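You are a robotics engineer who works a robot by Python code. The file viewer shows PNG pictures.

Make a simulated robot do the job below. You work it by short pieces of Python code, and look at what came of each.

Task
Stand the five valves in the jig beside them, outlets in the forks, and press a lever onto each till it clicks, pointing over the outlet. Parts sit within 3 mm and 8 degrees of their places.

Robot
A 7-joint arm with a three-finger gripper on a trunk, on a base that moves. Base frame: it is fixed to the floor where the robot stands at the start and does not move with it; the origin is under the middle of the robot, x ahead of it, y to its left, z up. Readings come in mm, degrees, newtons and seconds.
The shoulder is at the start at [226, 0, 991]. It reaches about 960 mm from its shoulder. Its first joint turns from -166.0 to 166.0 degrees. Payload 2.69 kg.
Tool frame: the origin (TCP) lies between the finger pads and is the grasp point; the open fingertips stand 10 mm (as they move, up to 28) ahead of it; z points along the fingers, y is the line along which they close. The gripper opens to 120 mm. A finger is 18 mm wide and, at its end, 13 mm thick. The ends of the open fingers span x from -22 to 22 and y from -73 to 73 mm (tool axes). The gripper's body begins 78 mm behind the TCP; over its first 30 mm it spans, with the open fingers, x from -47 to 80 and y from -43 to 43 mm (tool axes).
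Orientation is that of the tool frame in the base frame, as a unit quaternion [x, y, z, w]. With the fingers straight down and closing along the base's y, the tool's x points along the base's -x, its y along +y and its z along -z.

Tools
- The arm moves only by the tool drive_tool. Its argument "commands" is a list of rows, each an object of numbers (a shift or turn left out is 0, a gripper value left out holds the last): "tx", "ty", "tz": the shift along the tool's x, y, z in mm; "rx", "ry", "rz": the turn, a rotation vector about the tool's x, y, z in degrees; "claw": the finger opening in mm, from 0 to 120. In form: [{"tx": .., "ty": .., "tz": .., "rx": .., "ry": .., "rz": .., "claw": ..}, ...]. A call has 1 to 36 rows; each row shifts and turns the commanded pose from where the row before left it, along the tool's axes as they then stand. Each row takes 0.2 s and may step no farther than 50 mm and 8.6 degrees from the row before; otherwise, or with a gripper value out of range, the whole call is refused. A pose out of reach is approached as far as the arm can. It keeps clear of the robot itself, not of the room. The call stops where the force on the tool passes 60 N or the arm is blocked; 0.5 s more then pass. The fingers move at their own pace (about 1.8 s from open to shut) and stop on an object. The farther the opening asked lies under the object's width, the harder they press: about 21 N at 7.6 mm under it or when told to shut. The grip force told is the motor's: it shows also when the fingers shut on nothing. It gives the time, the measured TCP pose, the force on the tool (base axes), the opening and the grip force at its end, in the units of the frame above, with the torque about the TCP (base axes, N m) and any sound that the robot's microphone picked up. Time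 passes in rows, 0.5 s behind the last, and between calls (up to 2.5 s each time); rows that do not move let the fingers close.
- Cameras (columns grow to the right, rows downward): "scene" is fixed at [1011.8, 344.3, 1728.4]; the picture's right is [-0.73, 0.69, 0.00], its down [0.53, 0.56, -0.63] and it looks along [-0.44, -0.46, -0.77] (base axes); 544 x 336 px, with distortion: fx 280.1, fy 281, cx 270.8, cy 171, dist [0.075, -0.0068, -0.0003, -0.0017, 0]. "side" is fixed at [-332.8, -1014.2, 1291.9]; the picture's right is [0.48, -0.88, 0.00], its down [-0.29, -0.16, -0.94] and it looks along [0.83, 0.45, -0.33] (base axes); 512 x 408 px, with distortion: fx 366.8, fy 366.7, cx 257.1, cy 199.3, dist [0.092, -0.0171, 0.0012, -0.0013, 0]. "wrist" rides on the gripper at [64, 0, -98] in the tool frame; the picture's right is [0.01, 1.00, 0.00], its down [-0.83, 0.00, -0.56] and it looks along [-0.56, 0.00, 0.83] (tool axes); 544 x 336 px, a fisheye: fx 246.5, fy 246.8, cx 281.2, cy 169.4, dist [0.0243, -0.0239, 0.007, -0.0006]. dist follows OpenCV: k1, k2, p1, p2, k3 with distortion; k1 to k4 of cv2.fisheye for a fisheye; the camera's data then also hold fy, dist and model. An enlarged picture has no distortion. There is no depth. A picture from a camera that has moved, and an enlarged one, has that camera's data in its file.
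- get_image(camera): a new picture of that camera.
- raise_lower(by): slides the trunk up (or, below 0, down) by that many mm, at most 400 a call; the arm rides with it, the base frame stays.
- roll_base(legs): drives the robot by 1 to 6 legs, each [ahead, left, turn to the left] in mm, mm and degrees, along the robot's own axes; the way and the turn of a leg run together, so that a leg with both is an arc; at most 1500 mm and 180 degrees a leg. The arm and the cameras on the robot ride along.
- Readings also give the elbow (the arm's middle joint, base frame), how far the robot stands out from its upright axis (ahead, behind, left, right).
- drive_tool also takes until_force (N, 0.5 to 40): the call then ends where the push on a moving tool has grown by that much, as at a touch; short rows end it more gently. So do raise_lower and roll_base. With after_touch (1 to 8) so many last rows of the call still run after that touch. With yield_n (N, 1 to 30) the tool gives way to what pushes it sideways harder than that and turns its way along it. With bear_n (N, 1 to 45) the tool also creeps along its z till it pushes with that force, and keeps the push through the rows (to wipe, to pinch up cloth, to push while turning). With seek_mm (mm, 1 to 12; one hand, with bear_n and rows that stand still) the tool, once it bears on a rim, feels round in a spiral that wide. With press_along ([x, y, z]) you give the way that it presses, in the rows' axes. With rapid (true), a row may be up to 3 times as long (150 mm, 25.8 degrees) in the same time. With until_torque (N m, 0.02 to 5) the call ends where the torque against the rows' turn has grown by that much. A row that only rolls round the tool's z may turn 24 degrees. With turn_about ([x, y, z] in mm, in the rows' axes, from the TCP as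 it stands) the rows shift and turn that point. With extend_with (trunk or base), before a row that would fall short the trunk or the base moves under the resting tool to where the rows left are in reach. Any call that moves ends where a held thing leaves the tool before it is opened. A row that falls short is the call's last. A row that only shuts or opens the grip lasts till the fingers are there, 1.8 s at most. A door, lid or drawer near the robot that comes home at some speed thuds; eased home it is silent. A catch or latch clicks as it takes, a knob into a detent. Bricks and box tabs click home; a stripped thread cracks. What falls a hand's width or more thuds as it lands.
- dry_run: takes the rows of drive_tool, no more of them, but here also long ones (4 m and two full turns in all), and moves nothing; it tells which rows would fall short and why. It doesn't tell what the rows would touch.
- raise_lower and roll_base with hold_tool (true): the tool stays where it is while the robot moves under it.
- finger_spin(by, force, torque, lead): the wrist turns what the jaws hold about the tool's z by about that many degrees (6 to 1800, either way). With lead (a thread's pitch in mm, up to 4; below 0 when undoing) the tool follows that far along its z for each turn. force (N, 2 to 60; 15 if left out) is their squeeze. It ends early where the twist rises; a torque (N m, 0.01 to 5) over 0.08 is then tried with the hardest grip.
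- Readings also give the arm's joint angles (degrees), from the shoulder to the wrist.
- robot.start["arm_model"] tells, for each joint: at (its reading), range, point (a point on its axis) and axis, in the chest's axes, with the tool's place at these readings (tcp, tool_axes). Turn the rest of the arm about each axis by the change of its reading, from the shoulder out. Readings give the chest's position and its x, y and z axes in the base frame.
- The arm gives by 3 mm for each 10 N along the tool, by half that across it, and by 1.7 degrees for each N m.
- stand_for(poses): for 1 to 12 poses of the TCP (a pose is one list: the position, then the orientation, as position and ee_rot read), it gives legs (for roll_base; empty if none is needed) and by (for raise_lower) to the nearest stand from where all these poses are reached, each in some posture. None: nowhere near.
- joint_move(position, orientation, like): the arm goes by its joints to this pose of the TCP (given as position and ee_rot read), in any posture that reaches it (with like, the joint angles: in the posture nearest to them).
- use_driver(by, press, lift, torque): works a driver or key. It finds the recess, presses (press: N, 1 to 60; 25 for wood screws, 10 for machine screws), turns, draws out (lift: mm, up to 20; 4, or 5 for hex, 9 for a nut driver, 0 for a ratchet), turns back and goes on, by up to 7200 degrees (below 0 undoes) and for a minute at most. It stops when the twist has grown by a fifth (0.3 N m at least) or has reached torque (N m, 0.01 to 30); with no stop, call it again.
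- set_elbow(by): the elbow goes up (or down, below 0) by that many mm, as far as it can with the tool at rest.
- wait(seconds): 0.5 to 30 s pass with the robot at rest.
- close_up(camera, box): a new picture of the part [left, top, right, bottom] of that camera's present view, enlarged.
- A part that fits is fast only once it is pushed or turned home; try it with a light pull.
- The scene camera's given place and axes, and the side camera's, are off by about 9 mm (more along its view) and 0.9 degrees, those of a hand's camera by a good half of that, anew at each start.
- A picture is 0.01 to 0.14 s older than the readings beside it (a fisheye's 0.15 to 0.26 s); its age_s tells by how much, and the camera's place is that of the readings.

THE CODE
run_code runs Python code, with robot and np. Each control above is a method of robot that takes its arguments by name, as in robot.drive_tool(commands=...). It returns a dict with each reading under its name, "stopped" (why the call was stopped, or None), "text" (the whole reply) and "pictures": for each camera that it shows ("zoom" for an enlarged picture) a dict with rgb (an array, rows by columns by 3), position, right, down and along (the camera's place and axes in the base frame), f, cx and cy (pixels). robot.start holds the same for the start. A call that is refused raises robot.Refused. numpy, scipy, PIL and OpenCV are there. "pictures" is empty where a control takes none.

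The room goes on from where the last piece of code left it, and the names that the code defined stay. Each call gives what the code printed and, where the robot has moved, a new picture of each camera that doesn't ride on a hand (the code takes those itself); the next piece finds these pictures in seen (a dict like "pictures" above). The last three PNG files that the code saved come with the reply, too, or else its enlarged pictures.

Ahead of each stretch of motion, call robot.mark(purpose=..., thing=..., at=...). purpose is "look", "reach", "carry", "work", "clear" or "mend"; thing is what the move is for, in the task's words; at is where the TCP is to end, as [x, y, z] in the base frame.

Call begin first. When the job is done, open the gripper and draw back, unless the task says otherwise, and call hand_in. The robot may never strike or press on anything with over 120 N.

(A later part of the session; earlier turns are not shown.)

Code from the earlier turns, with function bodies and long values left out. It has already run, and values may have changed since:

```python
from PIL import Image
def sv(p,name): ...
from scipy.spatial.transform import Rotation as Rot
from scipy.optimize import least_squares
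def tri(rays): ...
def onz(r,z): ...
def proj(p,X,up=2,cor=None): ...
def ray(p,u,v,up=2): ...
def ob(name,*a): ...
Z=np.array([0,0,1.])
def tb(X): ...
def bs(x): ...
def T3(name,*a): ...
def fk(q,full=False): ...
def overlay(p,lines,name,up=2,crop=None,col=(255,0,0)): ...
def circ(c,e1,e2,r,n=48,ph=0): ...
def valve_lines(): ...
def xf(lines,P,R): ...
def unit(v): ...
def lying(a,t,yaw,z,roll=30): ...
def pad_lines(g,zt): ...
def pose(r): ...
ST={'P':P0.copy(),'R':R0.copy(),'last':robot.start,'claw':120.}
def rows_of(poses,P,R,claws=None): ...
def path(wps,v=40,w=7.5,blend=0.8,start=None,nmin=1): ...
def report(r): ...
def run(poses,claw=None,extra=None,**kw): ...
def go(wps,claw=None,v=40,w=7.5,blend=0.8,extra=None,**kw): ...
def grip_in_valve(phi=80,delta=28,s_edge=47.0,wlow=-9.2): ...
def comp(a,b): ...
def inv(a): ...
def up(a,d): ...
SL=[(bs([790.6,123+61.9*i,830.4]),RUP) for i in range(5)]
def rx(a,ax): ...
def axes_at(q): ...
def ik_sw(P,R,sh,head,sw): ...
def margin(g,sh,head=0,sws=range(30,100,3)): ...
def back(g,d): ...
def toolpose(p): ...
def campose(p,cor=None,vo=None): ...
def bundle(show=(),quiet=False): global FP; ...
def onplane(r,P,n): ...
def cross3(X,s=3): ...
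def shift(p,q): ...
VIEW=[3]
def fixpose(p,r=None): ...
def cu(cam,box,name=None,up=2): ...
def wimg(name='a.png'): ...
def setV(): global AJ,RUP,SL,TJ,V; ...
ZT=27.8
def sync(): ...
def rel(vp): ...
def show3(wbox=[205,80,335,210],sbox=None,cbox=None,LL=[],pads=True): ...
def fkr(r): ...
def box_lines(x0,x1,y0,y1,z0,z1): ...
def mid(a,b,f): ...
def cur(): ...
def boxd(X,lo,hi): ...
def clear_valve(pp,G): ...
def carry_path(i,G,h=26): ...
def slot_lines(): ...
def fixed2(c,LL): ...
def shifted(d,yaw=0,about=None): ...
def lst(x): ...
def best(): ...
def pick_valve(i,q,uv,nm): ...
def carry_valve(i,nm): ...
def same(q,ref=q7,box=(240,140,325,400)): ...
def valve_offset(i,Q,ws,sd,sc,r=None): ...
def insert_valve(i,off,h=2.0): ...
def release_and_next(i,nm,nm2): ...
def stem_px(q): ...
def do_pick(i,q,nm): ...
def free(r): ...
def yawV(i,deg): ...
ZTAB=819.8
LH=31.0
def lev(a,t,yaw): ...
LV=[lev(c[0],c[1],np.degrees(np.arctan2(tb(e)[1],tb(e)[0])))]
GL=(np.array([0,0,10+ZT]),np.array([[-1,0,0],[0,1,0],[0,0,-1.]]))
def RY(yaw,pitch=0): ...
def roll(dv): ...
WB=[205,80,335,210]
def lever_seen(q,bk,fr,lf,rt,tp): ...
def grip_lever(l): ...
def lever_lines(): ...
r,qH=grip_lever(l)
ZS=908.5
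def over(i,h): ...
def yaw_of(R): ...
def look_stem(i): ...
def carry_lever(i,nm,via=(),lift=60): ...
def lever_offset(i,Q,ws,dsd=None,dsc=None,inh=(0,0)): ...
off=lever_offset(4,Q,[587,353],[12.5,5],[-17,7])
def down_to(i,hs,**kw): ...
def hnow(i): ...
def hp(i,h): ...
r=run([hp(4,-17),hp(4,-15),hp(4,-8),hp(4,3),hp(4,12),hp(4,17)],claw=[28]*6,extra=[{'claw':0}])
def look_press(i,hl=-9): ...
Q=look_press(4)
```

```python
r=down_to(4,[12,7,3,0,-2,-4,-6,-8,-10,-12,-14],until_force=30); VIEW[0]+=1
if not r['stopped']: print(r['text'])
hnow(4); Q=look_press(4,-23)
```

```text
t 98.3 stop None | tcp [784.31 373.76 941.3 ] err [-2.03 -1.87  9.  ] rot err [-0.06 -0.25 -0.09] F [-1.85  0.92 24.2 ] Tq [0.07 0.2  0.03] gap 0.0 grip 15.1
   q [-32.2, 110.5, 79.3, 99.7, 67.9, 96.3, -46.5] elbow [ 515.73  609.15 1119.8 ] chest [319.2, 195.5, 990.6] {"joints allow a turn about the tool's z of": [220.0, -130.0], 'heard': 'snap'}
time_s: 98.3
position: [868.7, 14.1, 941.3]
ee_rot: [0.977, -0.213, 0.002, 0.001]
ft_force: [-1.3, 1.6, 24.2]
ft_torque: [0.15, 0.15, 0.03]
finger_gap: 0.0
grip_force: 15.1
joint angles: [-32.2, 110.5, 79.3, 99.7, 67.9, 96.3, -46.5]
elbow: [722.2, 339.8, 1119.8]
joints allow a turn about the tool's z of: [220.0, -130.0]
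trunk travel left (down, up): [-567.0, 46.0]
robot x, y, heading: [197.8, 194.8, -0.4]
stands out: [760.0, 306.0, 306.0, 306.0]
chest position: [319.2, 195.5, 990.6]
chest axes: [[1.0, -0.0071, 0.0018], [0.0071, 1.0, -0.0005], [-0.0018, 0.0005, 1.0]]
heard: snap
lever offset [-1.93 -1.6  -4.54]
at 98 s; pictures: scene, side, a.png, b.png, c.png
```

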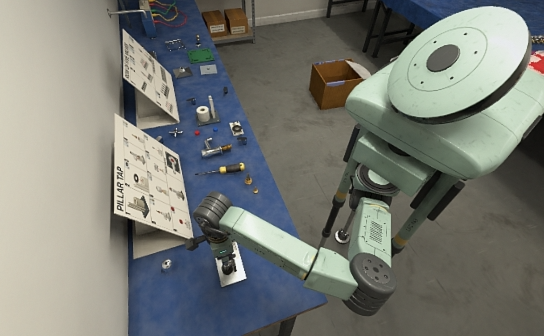

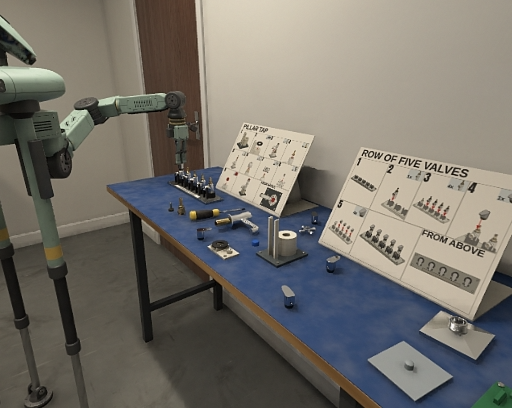

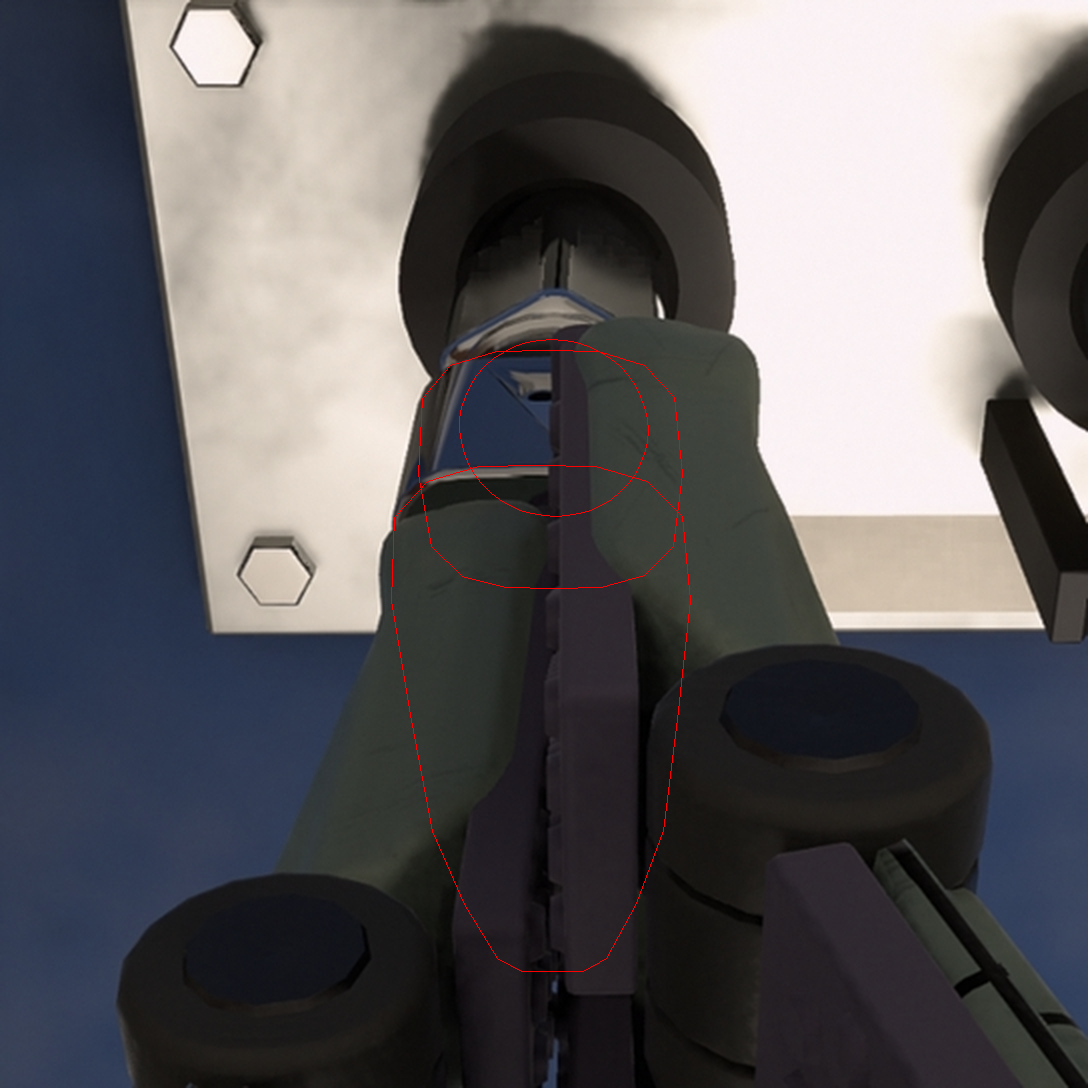

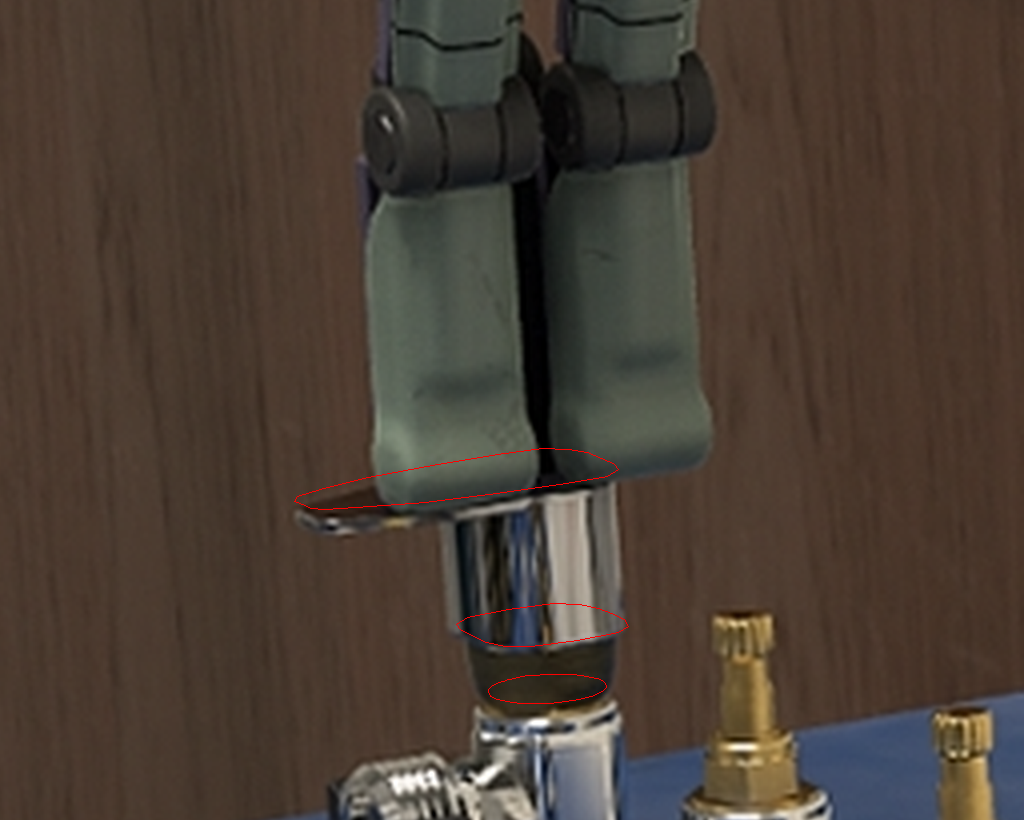

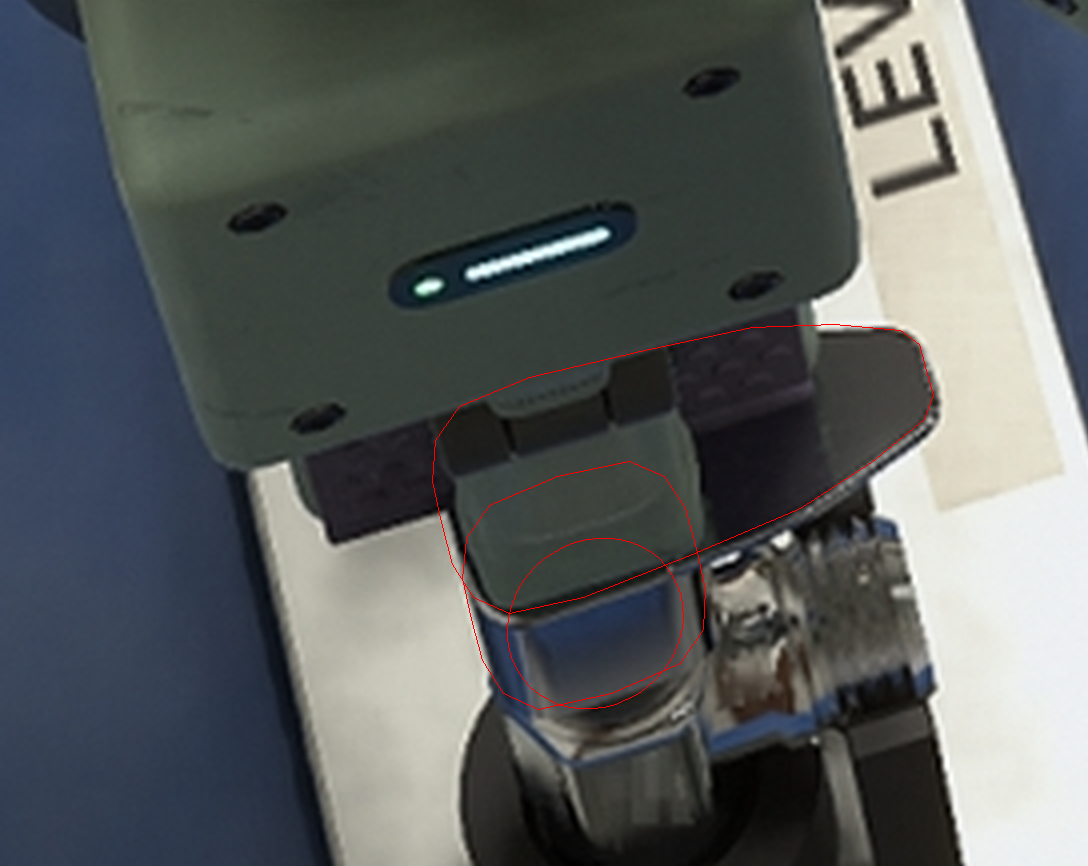

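```python
r=run([hp(4,-4),hp(4,1)],claw=[0,31],extra=[{'claw':31}])
r=run([hp(4,-7),hp(4,-17),hp(4,-23),hp(4,-24.5)],extra=[{'claw':0}])
b0=cu('side',[156,152,220,204])
r=run([hp(4,-22),hp(4,-20)],extra=[{'tx':0},{'tx':0}])
b1=cu('side',[156,152,220,204])
def pair(a,b,name,crop):
    ims=[Image.fromarray(p['rgb']).crop(crop) for p in (a,b)]; w,h=ims[0].size; im=Image.new('RGB',(2*w,h)); im.paste(ims[0],(0,0)); im.paste(ims[1],(w,0)); im.resize((6*w,3*h),Image.LANCZOS).save(name)
pair(b0,b1,'a.png',(110,30,310,300))
```

```text
t 99.2 stop None | tcp [784.71 374.82 945.2 ] err [-1.64 -0.81 -2.1 ] rot err [-0.58 -0.01 -0.09] F [-0.34  0.5   0.1 ] Tq [ 0.   -0.01 -0.02] gap 30.8 grip 0.2
   q [-32.4, 110.7, 78.7, 99.2, 67.2, 96.7, -46.1] elbow [ 513.49  614.28 1120.3 ] chest [320.1, 195.8, 989.9] {"joints allow a turn about the tool's z of": [220.0, -130.0]}
t 100.9 stop None | tcp [784.46 375.59 920.8 ] err [-1.88 -0.04 -1.  ] rot err [-0.58 -0.01 -0.09] F [ 0.55  0.25 -0.4 ] Tq [ 0.01 -0.    0.01] gap 21.3 grip 21.3
   q [-32.6, 109.1, 80.8, 101.2, 69.1, 94.5, -46.9] elbow [ 517.16  616.84 1113.9 ] chest [320.1, 195.8, 990.0] {"joints allow a turn about the tool's z of": [220.0, -130.0]}
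t 101.8 stop None | tcp [785.6  374.79 924.5 ] err [-0.74 -0.84 -1.8 ] rot err [-0.58 -0.01 -0.09] F [ 0.3   1.02 -1.3 ] Tq [ 0.02 -0.01  0.02] gap 21.3 grip 20.9
   q [-32.6, 109.4, 80.5, 100.9, 68.7, 94.8, -46.7] elbow [ 515.83  613.26 1114.6 ] chest [320.2, 195.8, 990.0] {'mean force': [0.16, 0.06, -1.7], "joints allow a turn about the tool's z of": [220.0, -130.0]}
at 102 s; pictures: scene, side, a.png
```

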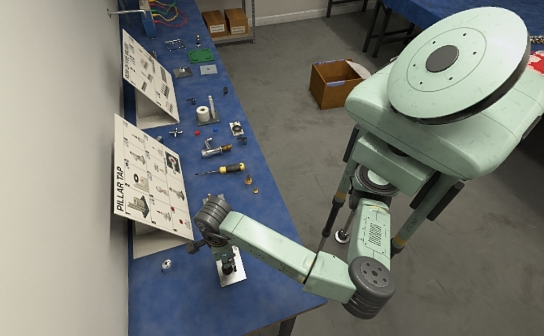

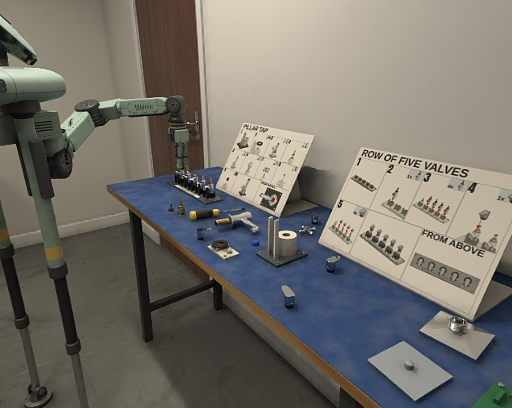

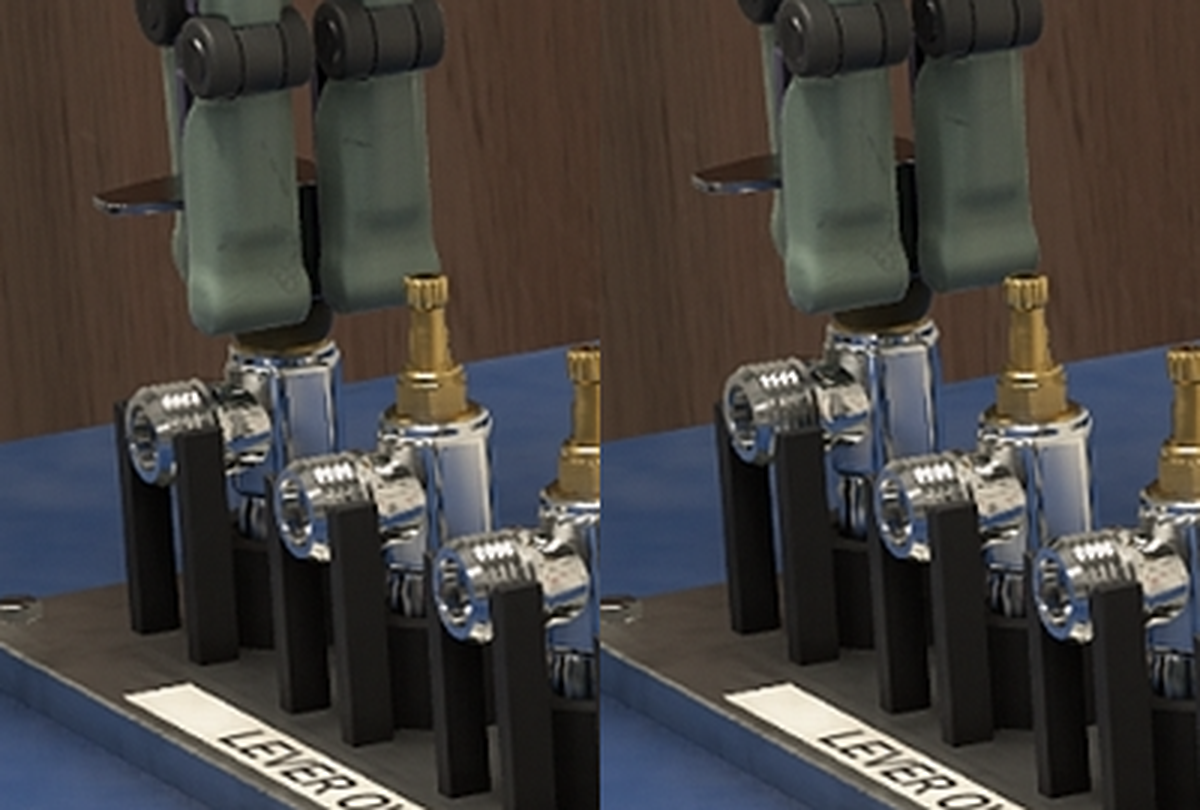

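```python
r=run([hp(4,-23),hp(4,-25)])
def reach_lever(k,nm,nm2,i,first_claw=31,via=(),zpre=75,stop=True,lift=45):
    a=cur(); g=comp(LV[k],GL)
    robot.mark(purpose='reach',thing=nm2,at=lst(g[0]))
    y0=yaw_of(a[1]); y1=yaw_of(g[1])
    pts=[a[0]+lift*Z]+[bs(v) for v in via]+[g[0]+zpre*Z]
    s=np.r_[0,np.cumsum(np.linalg.norm(np.diff(pts,axis=0),axis=1))]; s/=s[-1]
    wp=[(pts[0],a[1])]
    for f in np.unique(np.r_[s[1:],np.linspace(0,1,5)[1:-1]]):
        wp.append((np.array([np.interp(f,s,np.array(pts)[:,j]) for j in range(3)]),RY(y0+(y1-y0)*f)))
    wp.append(up(g,33))
    pp=path(wp,v=[20]+[42]*(len(wp)-2)+[20],w=8.4,blend=0.7)
    d=robot.dry_run(commands=rows_of(pp,*cur()))['text']; print(len(pp),d); assert 'every row' in d
    r=run(pp,claw=[first_claw]*4+[44]*(len(pp)-4),extra=[{'tx':0},{'tx':0}]); VIEW[0]+=1
    q=cu('wrist',WB); overlay(q,xf(lever_lines(),*LV[k]),'a.png')
    top=np.r_[SL[i][0][:2],ZS]; fixed2(top-15*Z,xf(lever_lines(),top-24.7*Z,SL[i][1])+xf(valve_lines(),*up(SL[i],0.6))[-3:-1])
    return q
robot.mark(purpose='clear',thing='first lever',at=lst(cur()[0]+45*Z))
r=run([],extra=[{'claw':31}])
q=reach_lever(1,'first lever','second lever',4,via=[(700,150,975)])
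```

```text
t 102.5 stop None | tcp [785.36 375.56 919.6 ] err [-0.99 -0.08 -1.7 ] rot err [-0.58 -0.01 -0.09] F [0.11 0.49 0.  ] Tq [ 0.03  0.03 -0.01] gap 21.3 grip 20.7
   q [-32.6, 109.1, 80.8, 101.2, 69.1, 94.5, -46.8] elbow [ 518.46  615.45 1111.3 ] chest [320.1, 195.8, 990.1] {"joints allow a turn about the tool's z of": [220.0, -130.0]}
t 103.0 stop None | tcp [785.36 375.56 919.6 ] err [-0.99 -0.08 -1.7 ] rot err [-0.58 -0.01  0.02] F [-0.04  0.09  0.4 ] Tq [-0.03 -0.    0.  ] gap 31.3 grip 0.1
   q [-32.7, 109.1, 80.8, 101.2, 69.1, 94.5, -46.8] elbow [ 518.46  615.45 1111.3 ] chest [320.1, 195.8, 990.0] {'mean force': [-0.09, 0.17, -0.04], "joints allow a turn about the tool's z of": [220.0, -130.0]}
31 every row is in reach
t 109.7 stop None | tcp [ 580.   -168.88  893.6 ] err [-0.32 -1.12  3.  ] rot err [-0.22 -0.24 -0.1 ] F [-0.27  0.1   0.2 ] Tq [-0.04  0.01  0.03] gap 44.5 grip 0.1
   q [46.3, 101.4, 82.9, 78.0, 80.5, 99.0, 99.6] elbow [ 615.67  184.81 1065.5 ] chest [320.1, 195.8, 990.0] {'mean force': [-0.34, 0.19, 0.39], "joints allow a turn about the tool's z of": [70.0, -280.0]}
at 110 s; pictures: scene, side, a.png, b.png, c.png
```

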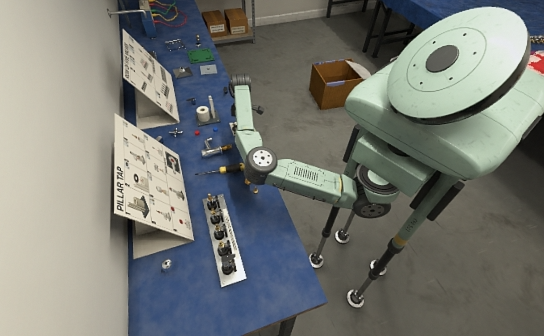

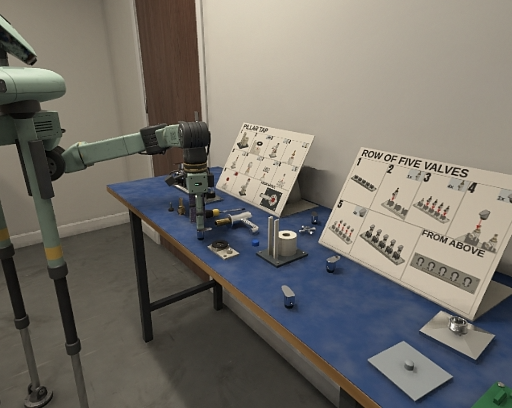

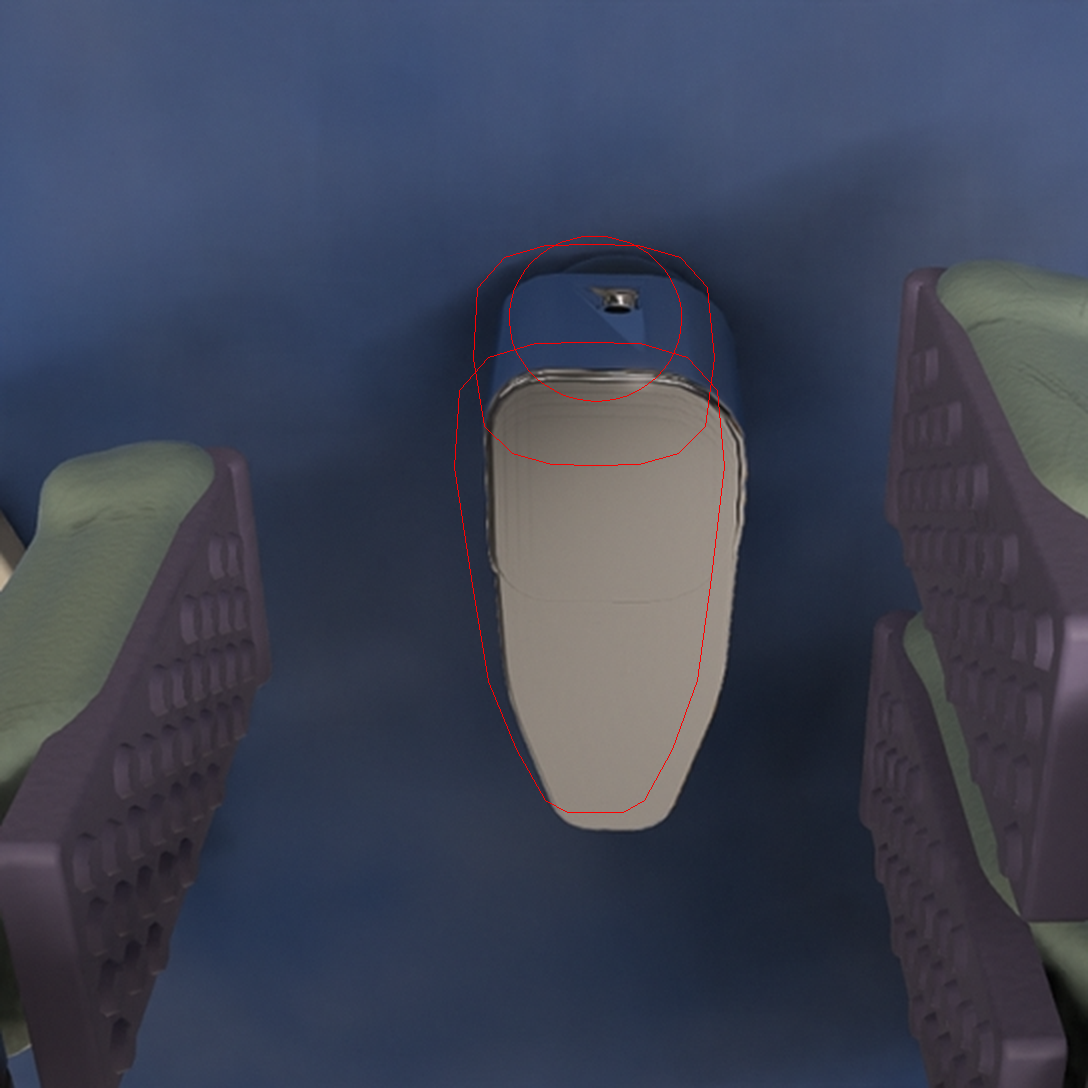

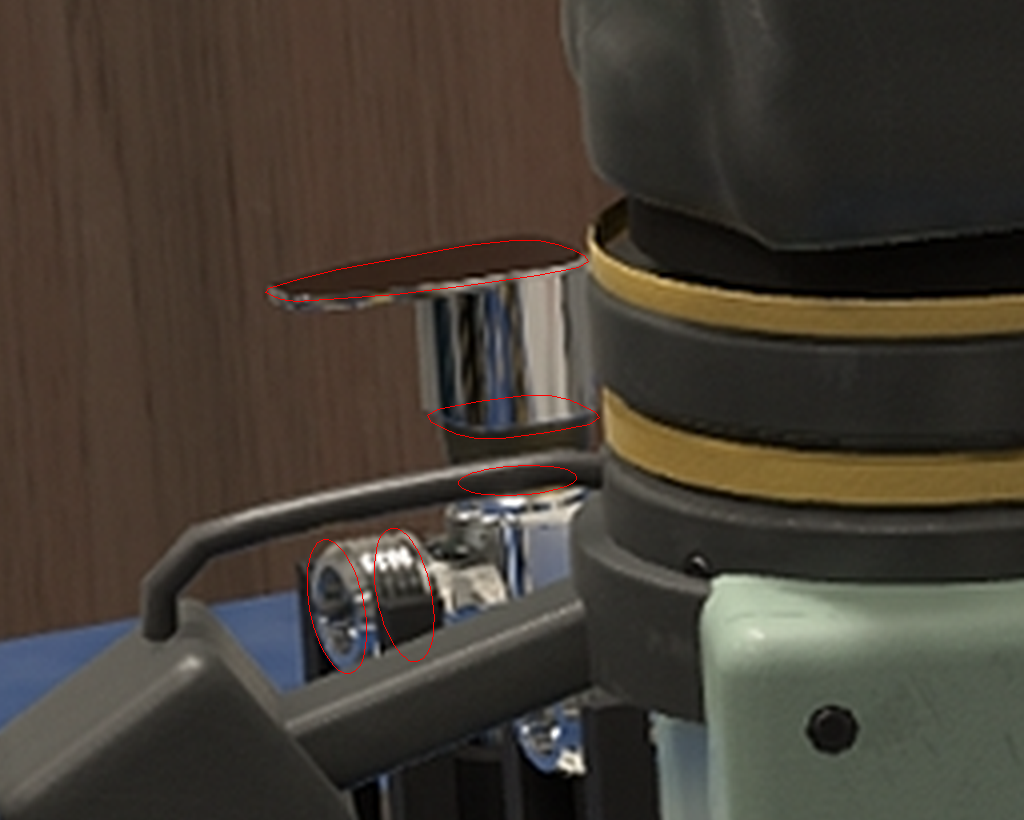

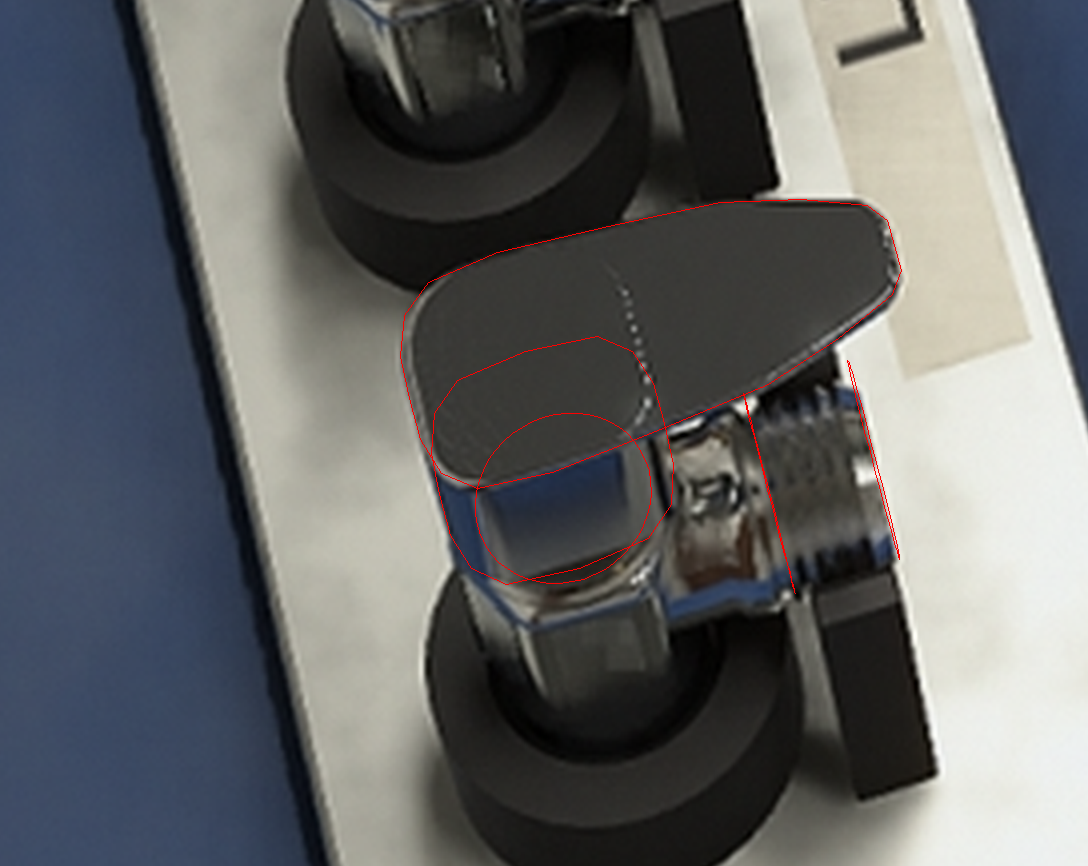

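```python
def lever_seen(q,bk,fr,lf,rt,tp):
    P,R=toolpose(q); z=ZTAB+LH; oz=campose(q)[0][2]
    B,Tp,L_,R_=[onz(ray(q,*x),z) for x in (bk,tp,lf,rt)]
    k=0.7*44.2/np.linalg.norm(B-Tp)+0.3*20.94/np.linalg.norm(L_-R_); dz=(oz-z)*(1-k); dz0=P[2]-(best()[0][2]+ST['P'][2])/2
    print('dz by size',dz,'by readings',dz0); dz=0.6*dz+0.4*dz0
    B,F,L_,R_,Tp=[onz(ray(q,*x),z+dz) for x in (bk,fr,lf,rt,tp)]
    m=(L_+R_)/2; e=unit(Tp-m); c=m+e*(((B+F)/2-m)@e)
    print('len',(F-B)@e,'width',np.linalg.norm(L_-R_),'tip',(Tp-c)@e,'centre',tb(c),'yaw',np.degrees(np.arctan2(tb(e)[1],tb(e)[0])))
    ST['P']=P-dz*Z; ST['R']=Rot.from_matrix([R,ST['R']]).mean().as_matrix()
    return np.r_[c[:2],ZTAB],np.array([e,np.cross(Z,e),Z]).T
l=lever_seen(q,(616,369),(617,602),(484,462),(747,462),(612,830))
r,qH2=grip_lever(l)
d,v=same(qH2,qH,(225,170,335,395)); print('in hand',d,v)
```

```text
dz by size -0.7095526416917572 by readings 1.532665615031533
len 20.50930815795911 width 20.797007659702672 tip 33.670471841362826 centre [ 582.83 -166.57  850.99] yaw -21.94400061371389
t 111.9 stop None | tcp [ 580.2  -165.94  855.8 ] err [-2.64  0.63 -1.8 ] rot err [-0.12  0.23  0.34] F [ 0.22 -0.01  1.  ] Tq [ 0.01 -0.    0.01] gap 21.6 grip 20.9
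   q [45.3, 98.6, 84.8, 79.8, 82.2, 96.4, 99.9] elbow [ 621.3   191.01 1049.9 ] chest [320.1, 195.8, 990.0] {'mean force': [-0.16, 0.07, 0.13], "joints allow a turn about the tool's z of": [70.0, -280.0]}
in hand [0 7] 0.9431276321411133
at 112 s; pictures: scene, side, a.png
```

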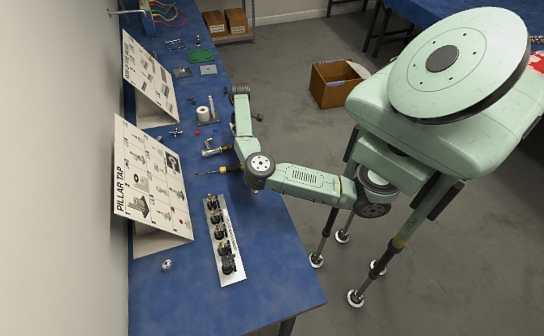

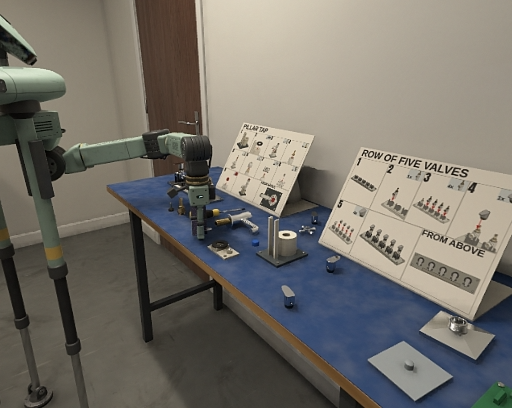

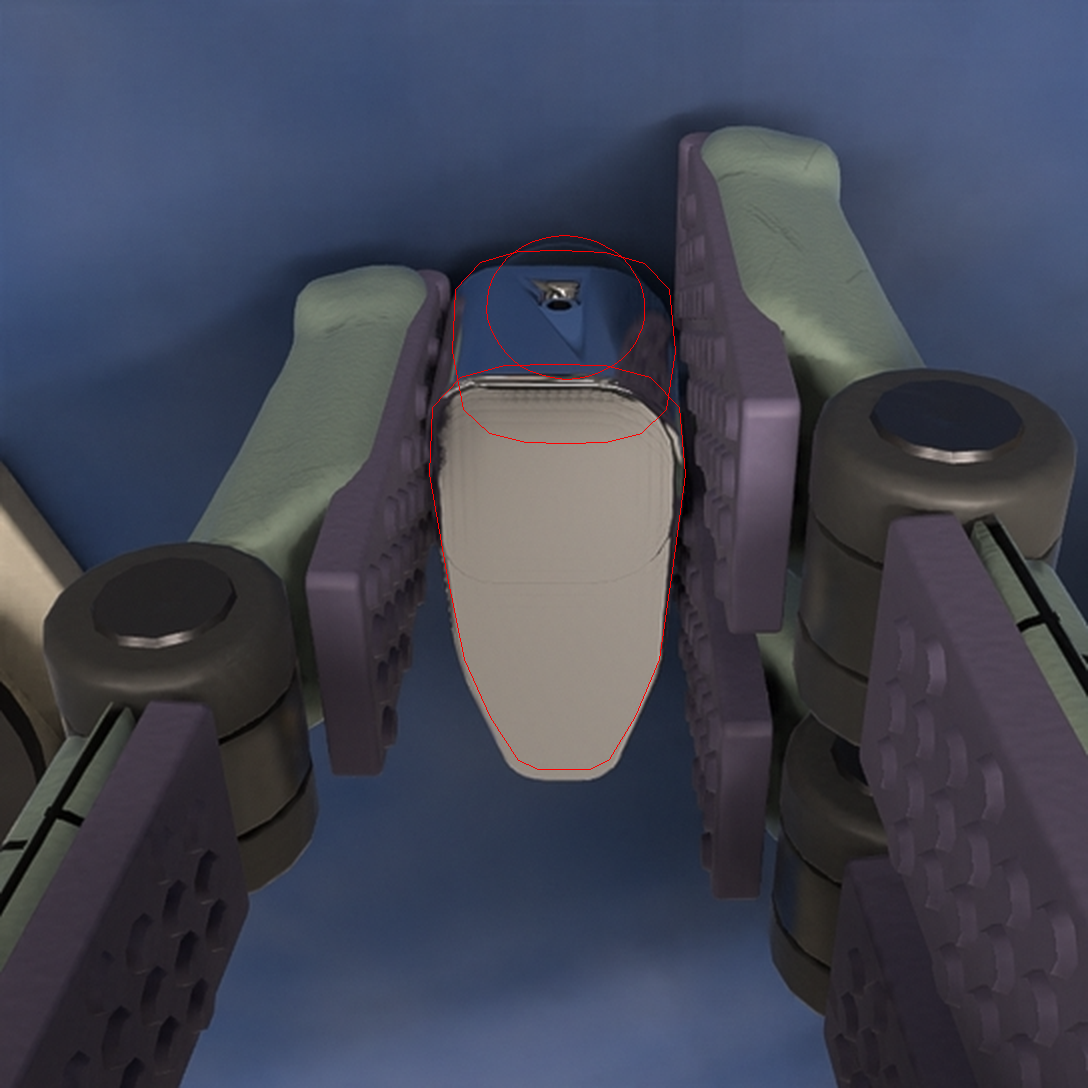

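```python
GL0=(np.array([0,0,10+ZT]),GL[1]); GL=(GL0[0]+[-1.0,0,0],GL0[1])
def carry_lever(i,nm,via=(),lift=60,h=4):
    robot.mark(purpose='carry',thing=nm,at=lst(over(i,-23)[0]))
    a=cur(); e=over(i,h); y0=yaw_of(a[1]); y1=yaw_of(e[1])
    pts=[a[0]+lift*Z]+[bs(v) for v in via]+[over(i,36)[0]]
    s=np.r_[0,np.cumsum(np.linalg.norm(np.diff(pts,axis=0),axis=1))]; s/=s[-1]
    wp=[(pts[0],a[1])]
    for f in np.unique(np.r_[s[1:],np.linspace(0,1,5)[1:-1]]):
        wp.append((np.array([np.interp(f,s,np.array(pts)[:,k]) for k in range(3)]),RY(y0+(y1-y0)*f)))
    wp.append(e)
    pp=path(wp,v=[25]+[42]*(len(wp)-2)+[13],w=8.4,blend=0.7)
    d=robot.dry_run(commands=rows_of(pp,*cur()))['text']; print(len(pp),d); assert 'every row' in d
    r=run(pp,extra=[{'tx':0},{'tx':0}]); VIEW[0]+=1
    return look_stem(i)
Q=carry_lever(3,'second lever',via=[(690,110,978)],lift=45)
```

```text
31 every row is in reach
t 118.6 stop None | tcp [787.42 313.28 948.1 ] err [ 0.02 -0.35 -2.2 ] rot err [-0.25  0.06  0.02] F [ 0.09  0.04 -1.  ] Tq [ 0.01 -0.    0.03] gap 21.6 grip 20.6
   q [-25.0, 113.7, 81.3, 98.5, 65.0, 94.4, -52.3] elbow [ 543.41  576.71 1141.5 ] chest [320.1, 195.8, 990.3] {'mean force': [0.24, -0.35, -0.66], "joints allow a turn about the tool's z of": [230.0, -120.0]}
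reading [-0.02 -0.51  1.8 ] best [-0.79 -0.46  1.35]
at 119 s; pictures: scene, side, a.png, b.png, c.png
```

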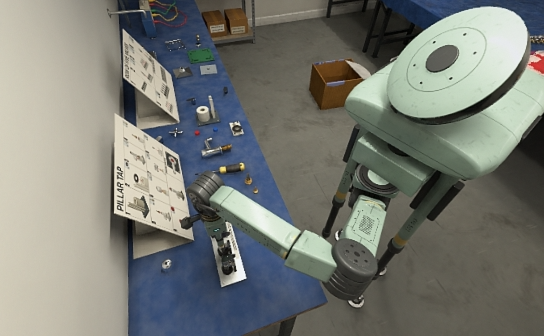

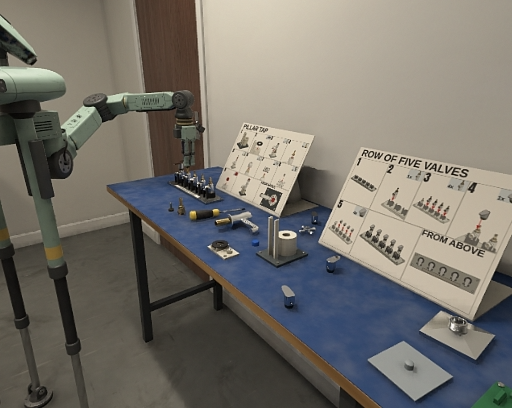

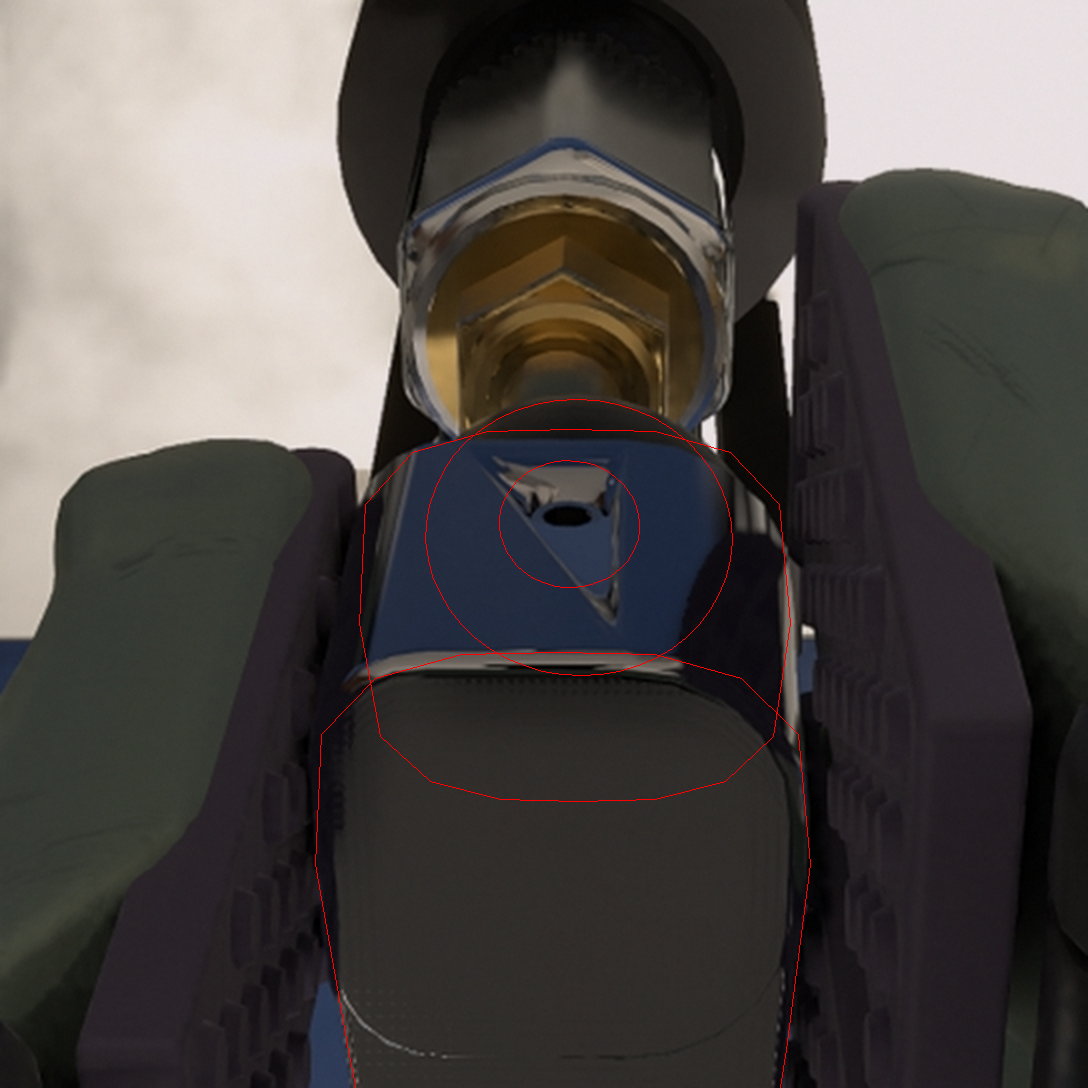

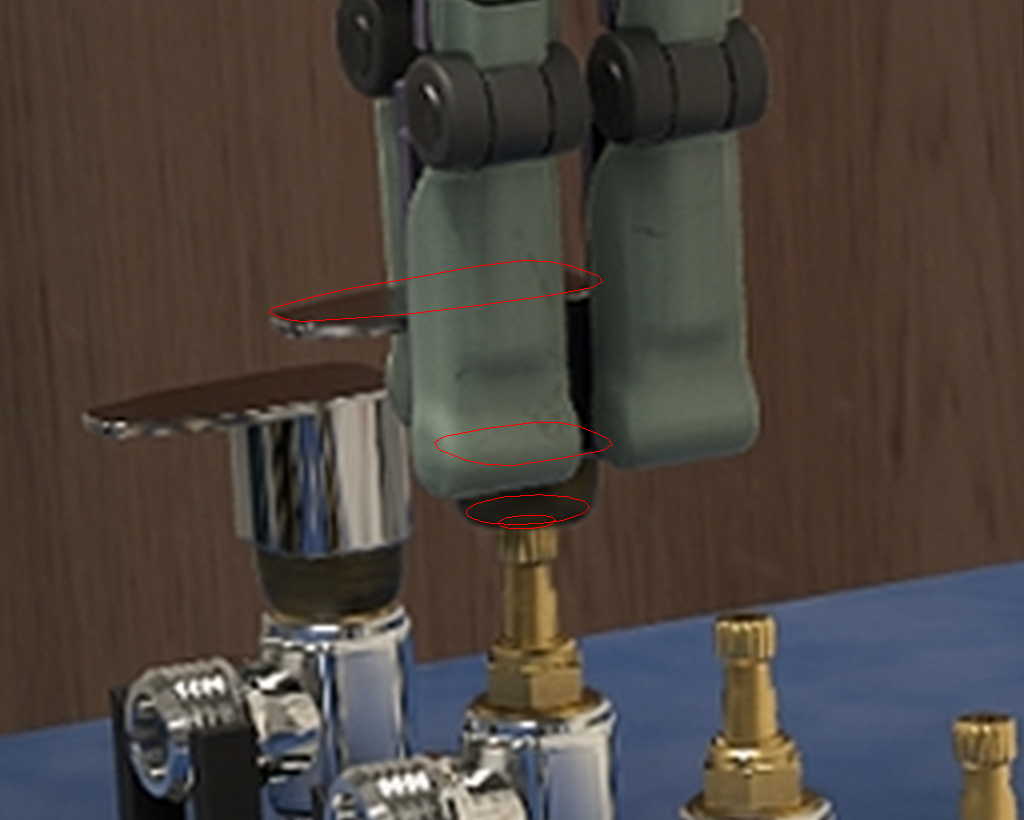

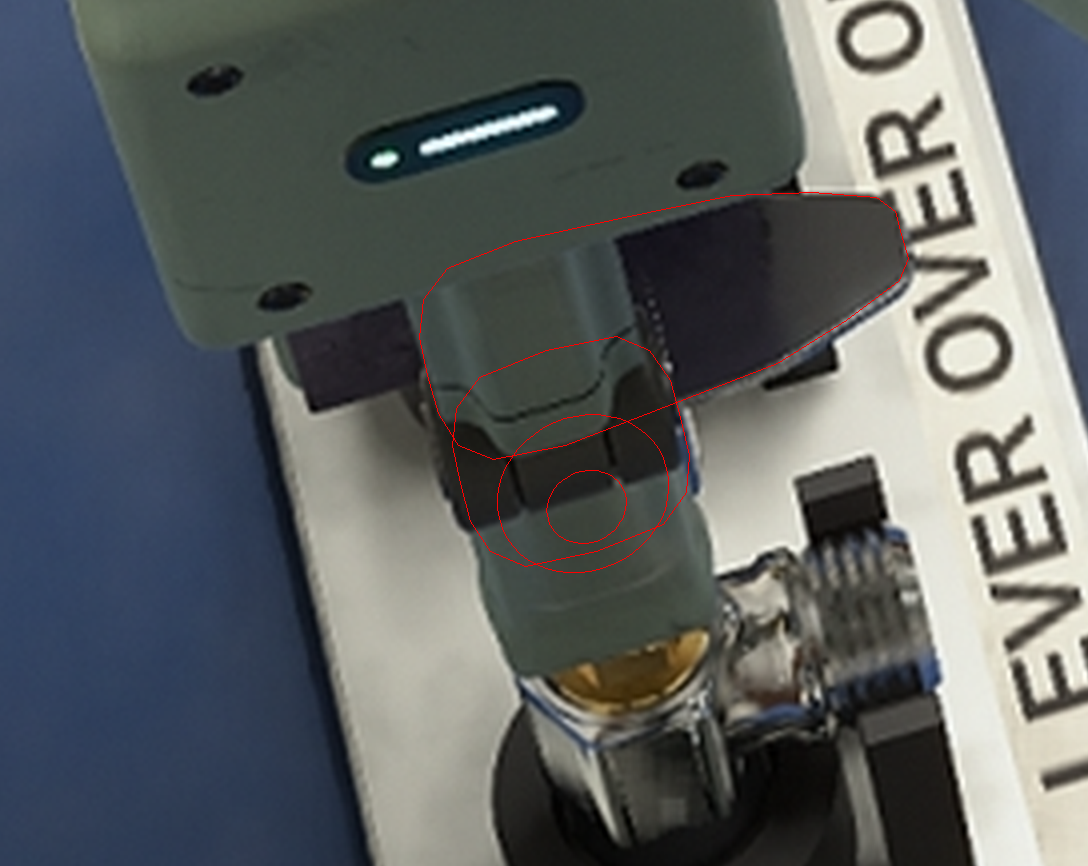

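```python
def tool_pt(q,u,v,z):
    P,R=toolpose(q); o,d=ray(q,u,v); return onz((R.T@(o-P),R.T@d),z)
q=Q[0]; zb=10+ZT
st=tool_pt(q,587,353,zb+26.83); nt=tool_pt(q,591,140,zb+26.83+18.6); hx=tool_pt(q,592,30,zb+26.83+27.1)
DN,DH=nt-st,hx-st; print(st,DN,DH)
def stem_in_tool(q,nut,hexc,h):
    a=tool_pt(q,*nut,zb+h+18.6)-DN*[1,0,1]; b=tool_pt(q,*hexc,zb+h+27.1)-DH*[1,0,1]; print(a,b); return (2*a+b)/3
print('first lever, hung up'); stem_in_tool(q,(562,322),(563,183),-8.5)
print('now'); s=stem_in_tool(q,(566,269),(568,136),1.3)
print('lever: hole',tool_pt(q,567,515,zb-15),'base',tool_pt(q,577,397,zb-2))
```

```text
[-1.81 -0.14 64.63] [ 6.76 -0.02 18.6 ] [11.26 -0.05 27.1 ]
first lever, hung up
[ 0.26 -1.01 29.3 ] [ 0.4 -1.1 29.3]
now
[-0.58 -1.07 39.1 ] [-0.28 -1.09 39.1 ]
lever: hole [ 7.85 -0.08 22.8 ] base [ 8.    0.08 35.8 ]
at 119 s; pictures: none, as the robot has not moved
```

```python
def slide_on(i,s,h,nm):
    robot.mark(purpose='work',thing=nm,at=lst(over(i,-24.7)[0]))
    e=inv(GL)[0]-s; ST['P']=over(i,h)[0]+ST['R']@np.r_[e[:2],0]
    r=down_to(i,[h-1,-2,-5,-8,-11,-15,-19,-22],until_force=6); VIEW[0]+=1; hnow(i); return r
r=slide_on(3,s,1.3,'second lever')
Q=look_stem(3)
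```

```text
t 120.6 stop None | tcp [787.21 314.95 924.5 ] err [-0.19  1.31  0.2 ] rot err [-0.25  0.06  0.02] F [ 0.53 -0.2  -0.2 ] Tq [-0.03  0.03  0.  ] gap 21.6 grip 21.2
   q [-25.4, 112.2, 83.0, 100.2, 66.7, 92.4, -52.8] elbow [ 541.91  579.99 1131.1 ] chest [320.1, 195.8, 990.3] {"joints allow a turn about the tool's z of": [230.0, -120.0]}
lever offset [ -0.48   1.42 -21.72]
reading [ -0.23   1.15 -21.8 ] best [ -0.48   1.42 -21.72]
at 121 s; pictures: scene, side, a.png, b.png, c.png
```

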